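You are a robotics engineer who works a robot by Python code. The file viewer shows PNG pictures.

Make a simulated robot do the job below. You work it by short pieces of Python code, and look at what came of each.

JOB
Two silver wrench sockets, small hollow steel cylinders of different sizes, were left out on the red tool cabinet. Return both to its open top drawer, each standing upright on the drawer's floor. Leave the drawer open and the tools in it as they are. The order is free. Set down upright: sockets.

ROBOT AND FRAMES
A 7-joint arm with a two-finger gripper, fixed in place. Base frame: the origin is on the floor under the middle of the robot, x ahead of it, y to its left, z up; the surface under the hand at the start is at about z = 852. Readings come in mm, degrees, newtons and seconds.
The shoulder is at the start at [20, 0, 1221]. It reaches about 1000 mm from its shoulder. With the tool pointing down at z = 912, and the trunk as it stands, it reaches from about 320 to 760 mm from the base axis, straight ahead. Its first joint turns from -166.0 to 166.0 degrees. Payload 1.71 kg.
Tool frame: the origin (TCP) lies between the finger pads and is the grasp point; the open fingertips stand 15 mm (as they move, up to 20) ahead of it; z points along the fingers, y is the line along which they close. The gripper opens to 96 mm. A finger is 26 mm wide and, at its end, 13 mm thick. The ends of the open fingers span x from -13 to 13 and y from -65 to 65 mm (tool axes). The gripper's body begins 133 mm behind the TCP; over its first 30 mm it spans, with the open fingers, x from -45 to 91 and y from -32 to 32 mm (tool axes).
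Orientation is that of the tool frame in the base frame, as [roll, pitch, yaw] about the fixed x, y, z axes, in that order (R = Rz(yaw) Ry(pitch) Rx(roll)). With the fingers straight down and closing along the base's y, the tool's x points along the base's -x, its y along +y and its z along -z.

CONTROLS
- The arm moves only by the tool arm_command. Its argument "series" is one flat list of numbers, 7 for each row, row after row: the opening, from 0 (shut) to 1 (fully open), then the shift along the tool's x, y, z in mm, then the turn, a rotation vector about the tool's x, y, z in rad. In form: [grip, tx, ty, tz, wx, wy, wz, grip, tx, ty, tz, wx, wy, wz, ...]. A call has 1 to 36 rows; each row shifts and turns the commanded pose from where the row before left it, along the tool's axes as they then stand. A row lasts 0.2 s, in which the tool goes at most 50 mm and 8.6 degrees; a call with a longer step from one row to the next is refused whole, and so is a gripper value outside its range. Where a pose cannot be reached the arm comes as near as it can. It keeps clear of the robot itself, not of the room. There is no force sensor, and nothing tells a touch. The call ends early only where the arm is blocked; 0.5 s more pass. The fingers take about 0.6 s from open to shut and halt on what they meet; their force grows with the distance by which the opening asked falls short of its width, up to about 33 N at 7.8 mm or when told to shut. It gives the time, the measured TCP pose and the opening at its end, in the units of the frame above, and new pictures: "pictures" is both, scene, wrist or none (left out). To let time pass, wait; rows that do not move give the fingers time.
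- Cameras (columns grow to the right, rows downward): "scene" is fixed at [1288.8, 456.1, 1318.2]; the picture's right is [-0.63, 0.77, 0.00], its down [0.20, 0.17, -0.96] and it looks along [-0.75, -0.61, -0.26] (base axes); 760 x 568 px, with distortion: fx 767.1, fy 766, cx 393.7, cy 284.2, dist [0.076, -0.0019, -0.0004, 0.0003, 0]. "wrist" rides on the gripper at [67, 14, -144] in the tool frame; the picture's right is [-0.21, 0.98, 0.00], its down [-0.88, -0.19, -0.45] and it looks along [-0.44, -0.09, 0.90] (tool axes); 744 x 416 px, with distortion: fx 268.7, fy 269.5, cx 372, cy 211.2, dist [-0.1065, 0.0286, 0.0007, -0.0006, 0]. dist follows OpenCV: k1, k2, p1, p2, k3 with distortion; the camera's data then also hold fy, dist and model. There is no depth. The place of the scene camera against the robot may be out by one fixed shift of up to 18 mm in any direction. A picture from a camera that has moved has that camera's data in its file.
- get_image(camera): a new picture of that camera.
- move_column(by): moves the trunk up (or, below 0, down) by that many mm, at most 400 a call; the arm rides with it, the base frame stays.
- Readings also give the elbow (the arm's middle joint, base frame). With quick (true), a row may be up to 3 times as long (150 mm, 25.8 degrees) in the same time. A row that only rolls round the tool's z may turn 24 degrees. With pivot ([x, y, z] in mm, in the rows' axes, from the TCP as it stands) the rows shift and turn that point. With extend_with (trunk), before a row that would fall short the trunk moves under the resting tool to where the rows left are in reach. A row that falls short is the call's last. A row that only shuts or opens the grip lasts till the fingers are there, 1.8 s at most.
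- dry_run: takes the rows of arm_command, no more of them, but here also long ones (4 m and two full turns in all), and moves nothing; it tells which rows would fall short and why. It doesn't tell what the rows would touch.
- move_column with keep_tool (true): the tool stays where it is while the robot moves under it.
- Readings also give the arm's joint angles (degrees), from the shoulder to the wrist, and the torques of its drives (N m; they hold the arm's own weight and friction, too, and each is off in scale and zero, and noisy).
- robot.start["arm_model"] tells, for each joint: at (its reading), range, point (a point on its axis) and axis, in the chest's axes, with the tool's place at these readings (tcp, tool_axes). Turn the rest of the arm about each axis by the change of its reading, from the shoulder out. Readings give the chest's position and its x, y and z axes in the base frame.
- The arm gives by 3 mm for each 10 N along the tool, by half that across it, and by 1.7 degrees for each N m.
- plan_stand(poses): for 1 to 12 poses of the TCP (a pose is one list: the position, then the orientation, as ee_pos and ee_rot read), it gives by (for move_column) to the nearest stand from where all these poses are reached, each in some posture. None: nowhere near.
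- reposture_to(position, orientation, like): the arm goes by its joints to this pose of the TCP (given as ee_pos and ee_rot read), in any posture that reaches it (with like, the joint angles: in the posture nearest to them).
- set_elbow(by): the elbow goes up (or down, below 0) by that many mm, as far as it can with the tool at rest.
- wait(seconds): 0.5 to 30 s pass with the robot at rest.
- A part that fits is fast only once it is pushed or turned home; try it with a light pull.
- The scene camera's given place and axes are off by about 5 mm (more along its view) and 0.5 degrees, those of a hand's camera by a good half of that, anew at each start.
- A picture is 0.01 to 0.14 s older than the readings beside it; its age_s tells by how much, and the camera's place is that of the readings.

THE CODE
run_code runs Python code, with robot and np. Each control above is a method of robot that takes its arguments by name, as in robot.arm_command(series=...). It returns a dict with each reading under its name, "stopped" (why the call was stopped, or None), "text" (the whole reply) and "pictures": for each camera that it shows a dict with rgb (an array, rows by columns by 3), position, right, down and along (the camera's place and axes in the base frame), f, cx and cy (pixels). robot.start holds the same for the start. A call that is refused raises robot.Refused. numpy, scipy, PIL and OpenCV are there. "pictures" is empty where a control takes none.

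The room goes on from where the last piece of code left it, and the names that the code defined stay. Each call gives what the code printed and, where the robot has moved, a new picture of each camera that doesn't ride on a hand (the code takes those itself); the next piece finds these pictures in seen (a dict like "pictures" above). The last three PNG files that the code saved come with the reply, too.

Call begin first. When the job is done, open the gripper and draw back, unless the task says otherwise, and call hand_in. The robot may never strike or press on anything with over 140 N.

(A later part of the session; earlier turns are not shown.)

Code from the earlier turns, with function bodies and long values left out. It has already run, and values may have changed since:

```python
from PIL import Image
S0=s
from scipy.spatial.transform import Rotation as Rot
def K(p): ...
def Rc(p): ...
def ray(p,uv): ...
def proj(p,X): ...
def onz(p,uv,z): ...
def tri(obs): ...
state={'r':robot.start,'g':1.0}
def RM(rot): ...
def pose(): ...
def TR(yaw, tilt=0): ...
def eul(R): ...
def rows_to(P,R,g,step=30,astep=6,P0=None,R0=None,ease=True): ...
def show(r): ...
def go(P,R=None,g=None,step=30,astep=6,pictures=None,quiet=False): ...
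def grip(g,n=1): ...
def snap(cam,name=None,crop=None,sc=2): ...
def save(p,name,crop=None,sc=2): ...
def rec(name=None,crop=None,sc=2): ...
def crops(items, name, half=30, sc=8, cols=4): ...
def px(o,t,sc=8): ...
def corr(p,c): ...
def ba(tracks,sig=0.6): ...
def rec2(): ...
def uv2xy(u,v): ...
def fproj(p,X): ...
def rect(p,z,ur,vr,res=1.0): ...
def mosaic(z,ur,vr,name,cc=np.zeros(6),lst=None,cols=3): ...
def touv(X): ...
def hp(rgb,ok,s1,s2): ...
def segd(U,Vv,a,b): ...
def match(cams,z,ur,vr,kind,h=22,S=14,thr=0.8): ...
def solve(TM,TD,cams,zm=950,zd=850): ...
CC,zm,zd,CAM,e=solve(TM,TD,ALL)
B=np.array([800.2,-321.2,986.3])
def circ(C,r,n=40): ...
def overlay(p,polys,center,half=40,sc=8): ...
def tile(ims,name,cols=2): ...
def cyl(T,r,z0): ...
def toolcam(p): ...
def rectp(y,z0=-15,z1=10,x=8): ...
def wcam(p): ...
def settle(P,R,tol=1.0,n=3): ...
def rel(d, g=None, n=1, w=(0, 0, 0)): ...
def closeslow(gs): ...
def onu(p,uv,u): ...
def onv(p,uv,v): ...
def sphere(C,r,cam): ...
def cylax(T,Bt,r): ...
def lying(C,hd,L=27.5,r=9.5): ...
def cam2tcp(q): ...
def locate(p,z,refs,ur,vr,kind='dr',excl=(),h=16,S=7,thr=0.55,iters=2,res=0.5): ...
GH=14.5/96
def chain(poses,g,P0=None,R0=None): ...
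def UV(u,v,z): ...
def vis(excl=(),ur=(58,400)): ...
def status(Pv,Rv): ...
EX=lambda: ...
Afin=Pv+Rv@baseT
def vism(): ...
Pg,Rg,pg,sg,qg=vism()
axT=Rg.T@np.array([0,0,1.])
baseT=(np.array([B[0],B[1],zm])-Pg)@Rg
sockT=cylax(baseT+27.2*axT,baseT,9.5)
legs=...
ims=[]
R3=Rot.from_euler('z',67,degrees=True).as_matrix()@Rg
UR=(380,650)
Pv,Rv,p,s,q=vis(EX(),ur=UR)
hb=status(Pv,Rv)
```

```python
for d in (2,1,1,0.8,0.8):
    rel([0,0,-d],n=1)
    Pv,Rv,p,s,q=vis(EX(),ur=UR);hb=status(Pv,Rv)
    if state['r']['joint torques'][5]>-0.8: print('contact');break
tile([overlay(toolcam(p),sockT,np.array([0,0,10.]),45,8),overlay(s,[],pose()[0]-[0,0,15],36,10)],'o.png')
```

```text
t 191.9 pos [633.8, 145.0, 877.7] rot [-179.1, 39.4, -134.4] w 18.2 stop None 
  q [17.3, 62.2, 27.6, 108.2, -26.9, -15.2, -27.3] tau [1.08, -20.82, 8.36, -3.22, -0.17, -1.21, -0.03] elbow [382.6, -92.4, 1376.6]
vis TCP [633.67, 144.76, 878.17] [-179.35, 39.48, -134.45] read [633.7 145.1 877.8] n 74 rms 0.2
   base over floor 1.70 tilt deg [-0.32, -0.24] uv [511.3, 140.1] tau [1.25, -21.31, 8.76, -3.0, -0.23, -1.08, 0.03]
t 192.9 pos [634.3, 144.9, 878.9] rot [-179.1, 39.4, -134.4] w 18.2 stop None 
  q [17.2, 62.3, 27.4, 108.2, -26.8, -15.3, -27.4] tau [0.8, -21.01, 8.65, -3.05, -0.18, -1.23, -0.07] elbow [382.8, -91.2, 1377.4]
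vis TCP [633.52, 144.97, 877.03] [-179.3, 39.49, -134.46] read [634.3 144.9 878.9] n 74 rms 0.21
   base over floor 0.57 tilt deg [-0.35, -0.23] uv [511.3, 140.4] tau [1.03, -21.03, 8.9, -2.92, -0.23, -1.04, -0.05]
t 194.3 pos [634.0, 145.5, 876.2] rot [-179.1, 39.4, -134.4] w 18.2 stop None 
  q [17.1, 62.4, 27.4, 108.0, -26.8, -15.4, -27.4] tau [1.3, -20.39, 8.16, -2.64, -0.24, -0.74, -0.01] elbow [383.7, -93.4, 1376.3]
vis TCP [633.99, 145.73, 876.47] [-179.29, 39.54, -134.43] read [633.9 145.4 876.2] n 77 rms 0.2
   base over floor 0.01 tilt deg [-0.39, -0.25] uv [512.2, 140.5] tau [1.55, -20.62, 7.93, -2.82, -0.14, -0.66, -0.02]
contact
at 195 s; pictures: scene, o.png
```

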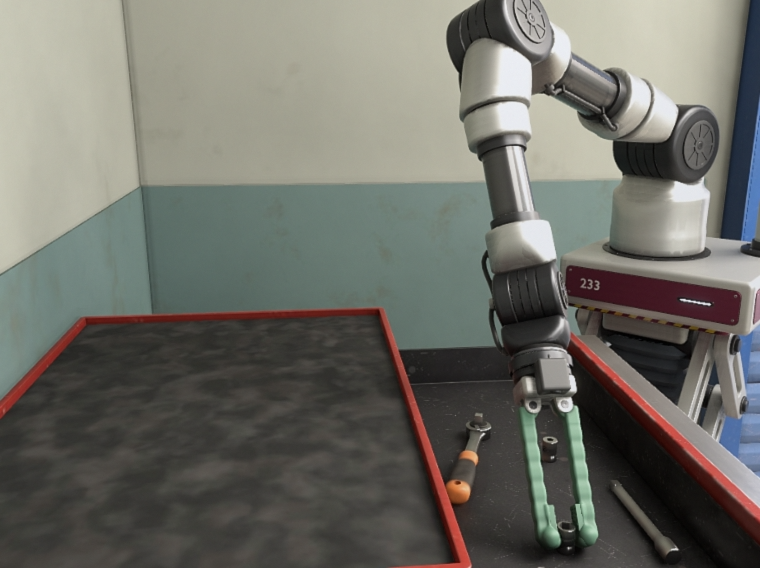

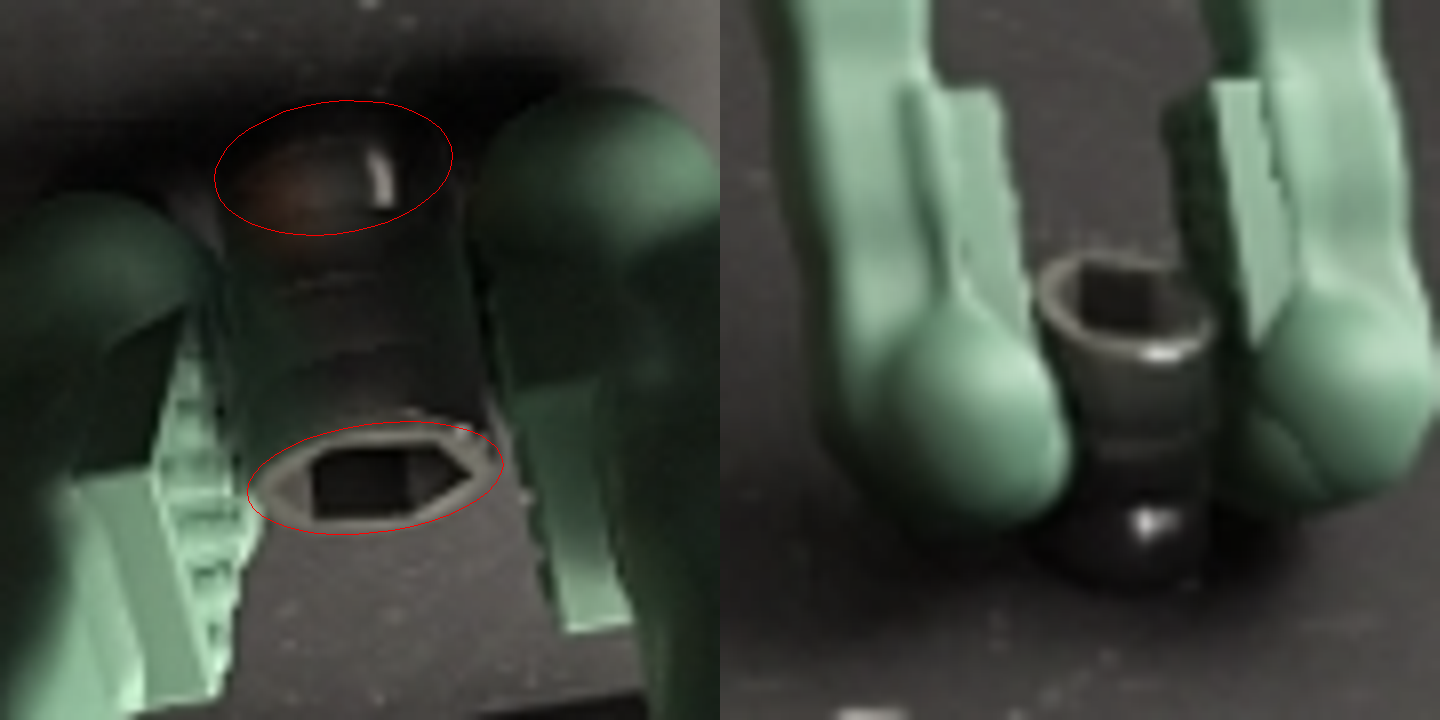

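```python
Bfin=Pv+Rv@baseT;Bfin[2]=zd+27
closeslow([0.19,0.19,0.225,0.225,0.26,0.3,0.36,0.46,0.46])
rel(-Rv[:,2]*15+[0,0,15],n=4);rel([0,0,60],n=4)
go(UV(430,150,1100),TR(30,15),step=25)
go([505,60,1200],TR(0,0),1.0,step=30)
state['r']=robot.wait(seconds=2)
p,s=rec2();save(p,'w.png')
q=wcam(p)
tile([overlay(s,[],Afin-[0,0,12],30,10),overlay(s,[],Bfin-[0,0,12],30,10),overlay(q,cyl(Afin,9.5,zd),Afin,30,10),overlay(q,cyl(Bfin,9.5,zd),Bfin,30,10)],'o.png')
a=Image.fromarray(S0['rgb']).crop((380,310,760,568)).resize((760,516),Image.BICUBIC);b=Image.fromarray(s['rgb']).crop((380,310,760,568)).resize((760,516),Image.BICUBIC)
tile([a,b,Image.blend(a,b,0.5)],'cmp.png',2)
```

```text
t 197.0 pos [634.2, 146.1, 875.1] rot [-179.5, 39.1, -134.5] w 44.1 stop None 
  q [17.2, 62.5, 27.7, 107.7, -27.0, -14.5, -27.2] tau [1.37, -21.34, 8.61, -3.04, -0.2, -1.11, -0.01] elbow [381.0, -94.5, 1375.3]
t 198.3 pos [625.3, 140.1, 900.6] rot [-179.5, 39.1, -134.5] w 44.1 stop None 
  q [19.1, 58.8, 29.0, 110.8, -27.1, -13.5, -26.7] tau [1.29, -19.95, 8.68, -3.05, -0.29, -0.92, -0.02] elbow [364.9, -103.9, 1401.9]
t 199.6 pos [626.4, 140.5, 962.9] rot [-179.6, 39.1, -134.5] w 44.1 stop None 
  q [22.2, 51.9, 33.6, 113.1, -26.8, -8.1, -24.6] tau [1.3, -19.44, 9.15, -3.62, -0.23, -0.96, -0.08] elbow [339.6, -107.8, 1441.4]
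t 201.8 pos [574.0, 95.6, 1099.1] rot [-179.9, 15.2, -149.7] w 44.1 stop None 
  q [13.5, 28.3, 27.5, 108.8, -14.6, 31.1, -9.4] tau [1.04, -15.82, 5.39, -6.1, -0.04, -0.51, -0.02] elbow [240.3, -33.6, 1558.2]
t 204.0 pos [503.6, 59.7, 1198.1] rot [-180.0, -0.1, -180.0] w 96.0 stop None 
  q [8.6, 17.4, 20.0, 102.6, -7.0, 60.3, 14.0] tau [1.18, -13.88, 3.34, -7.25, -0.07, 0.16, -0.04] elbow [176.2, -6.8, 1593.4]
at 206 s; pictures: scene, w.png, o.png, cmp.png
```

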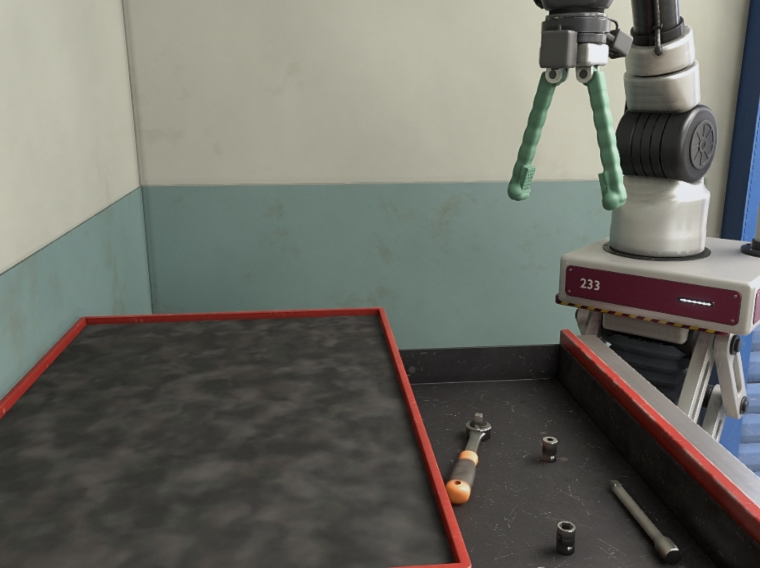

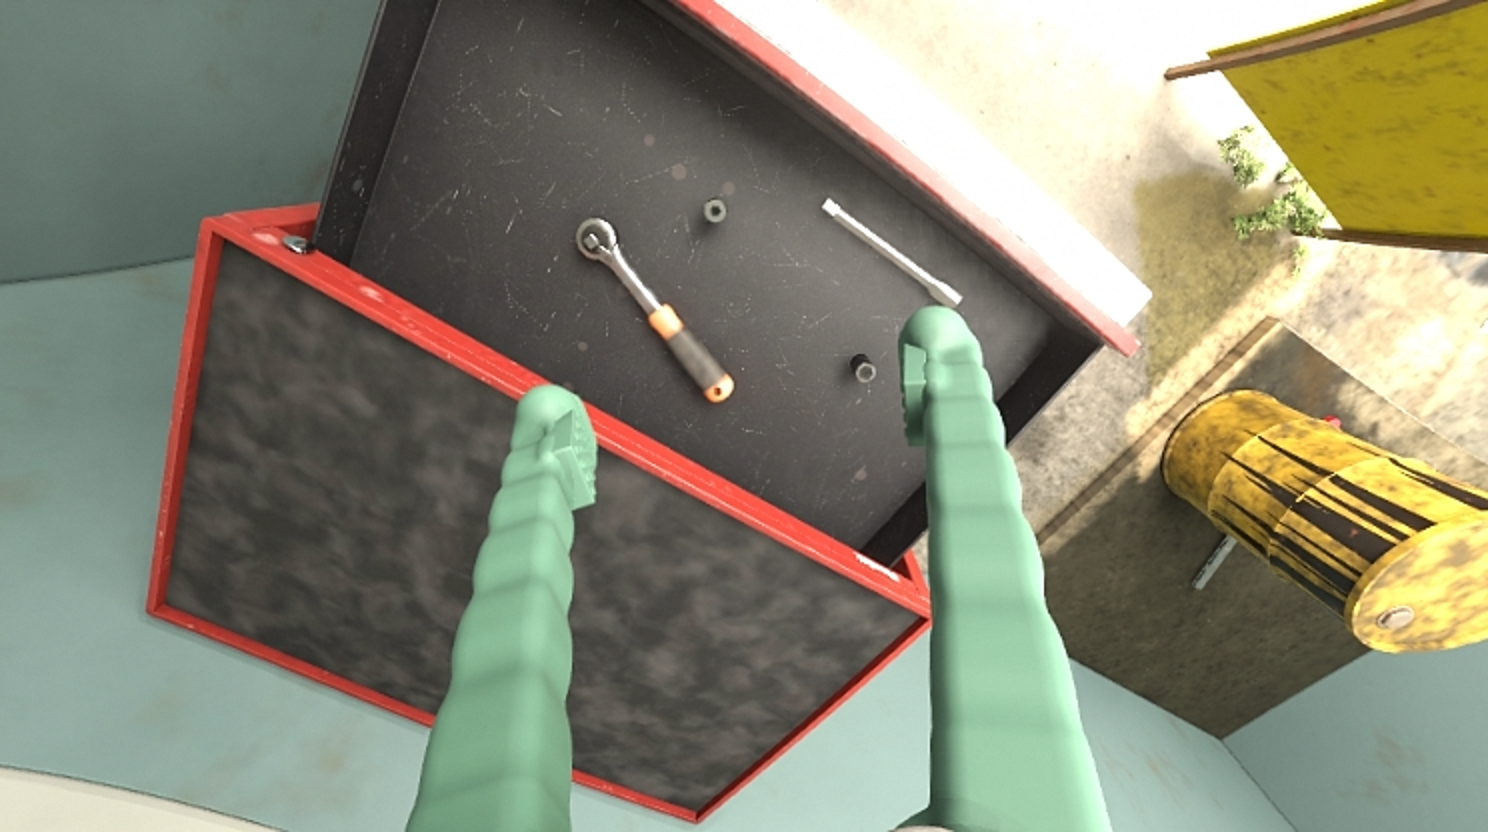

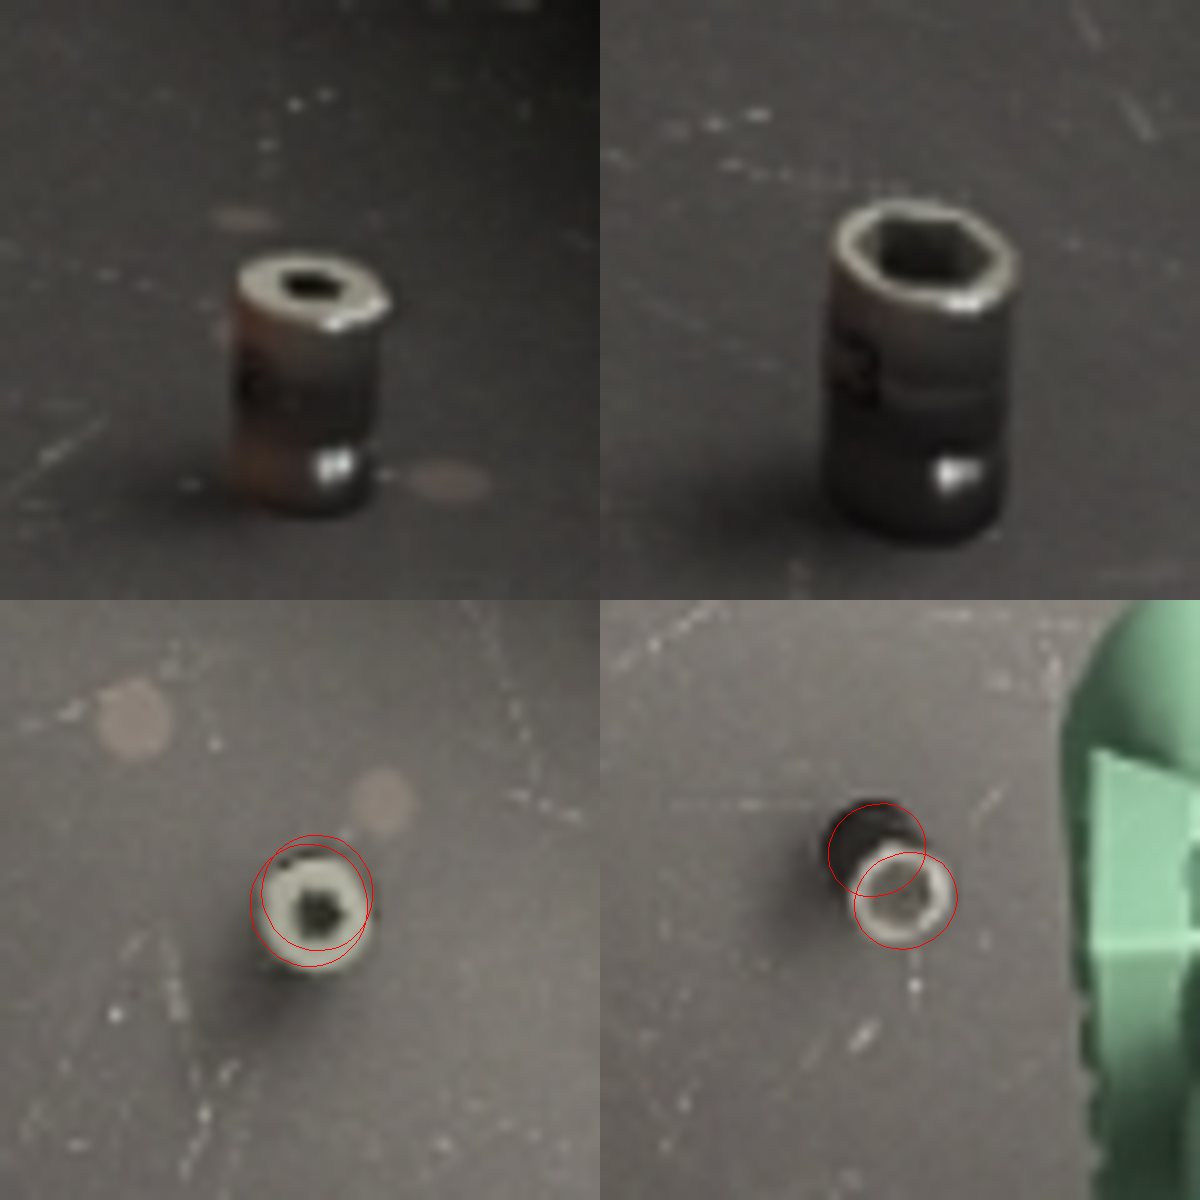

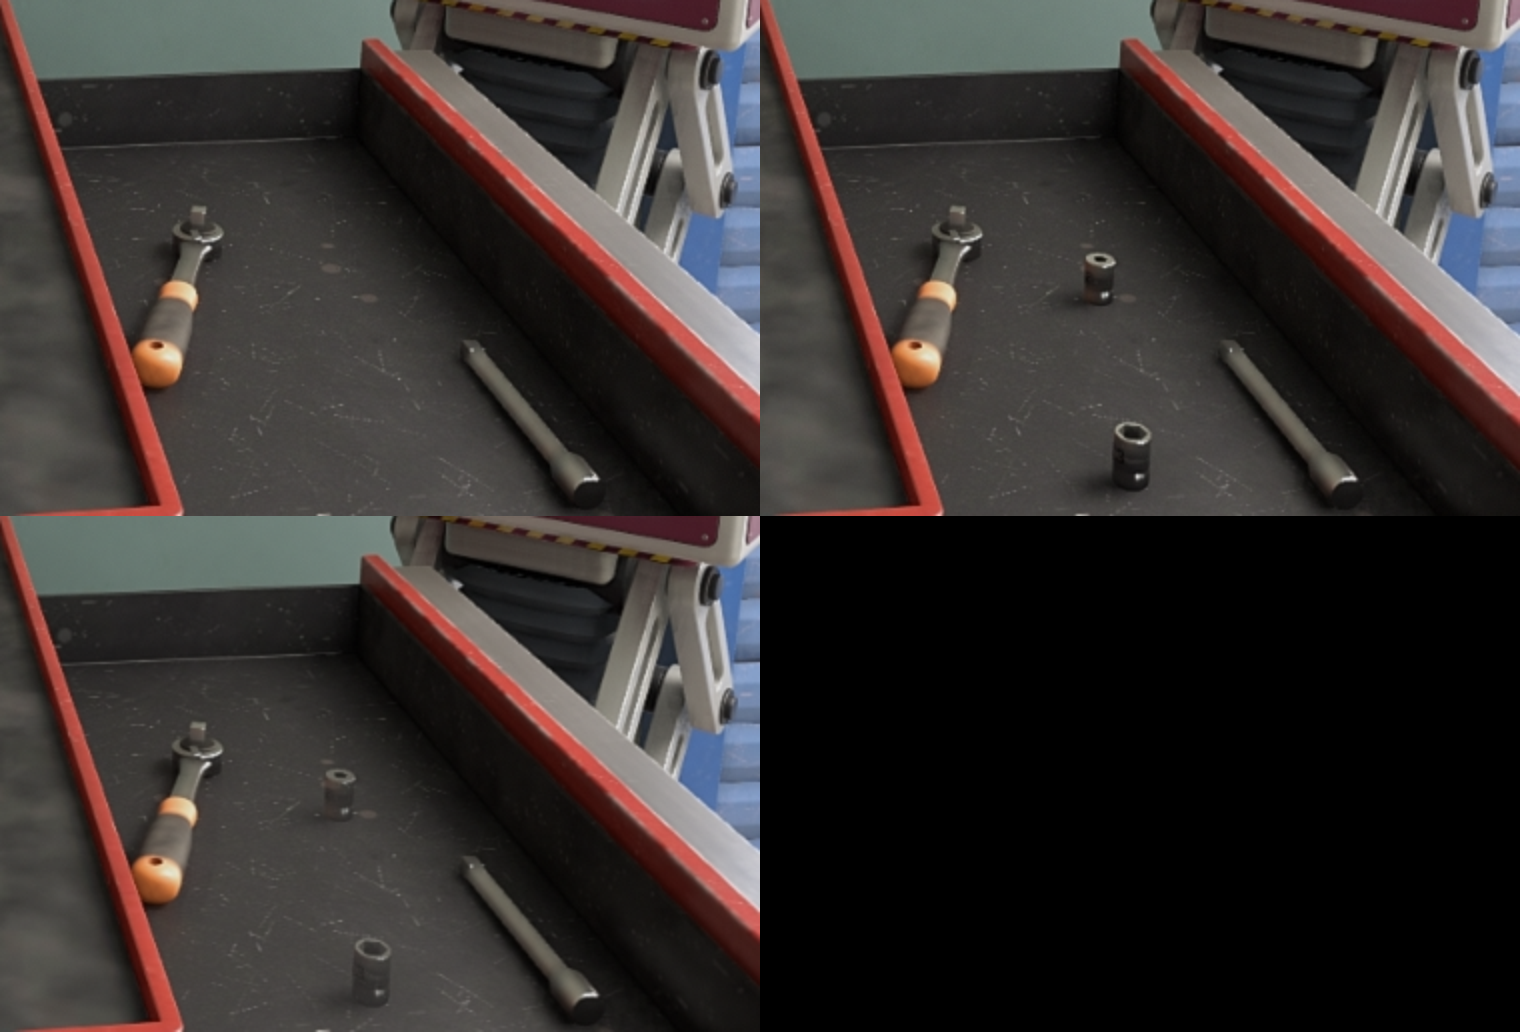

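Request:
hand_in()

```text
Handed in.
```

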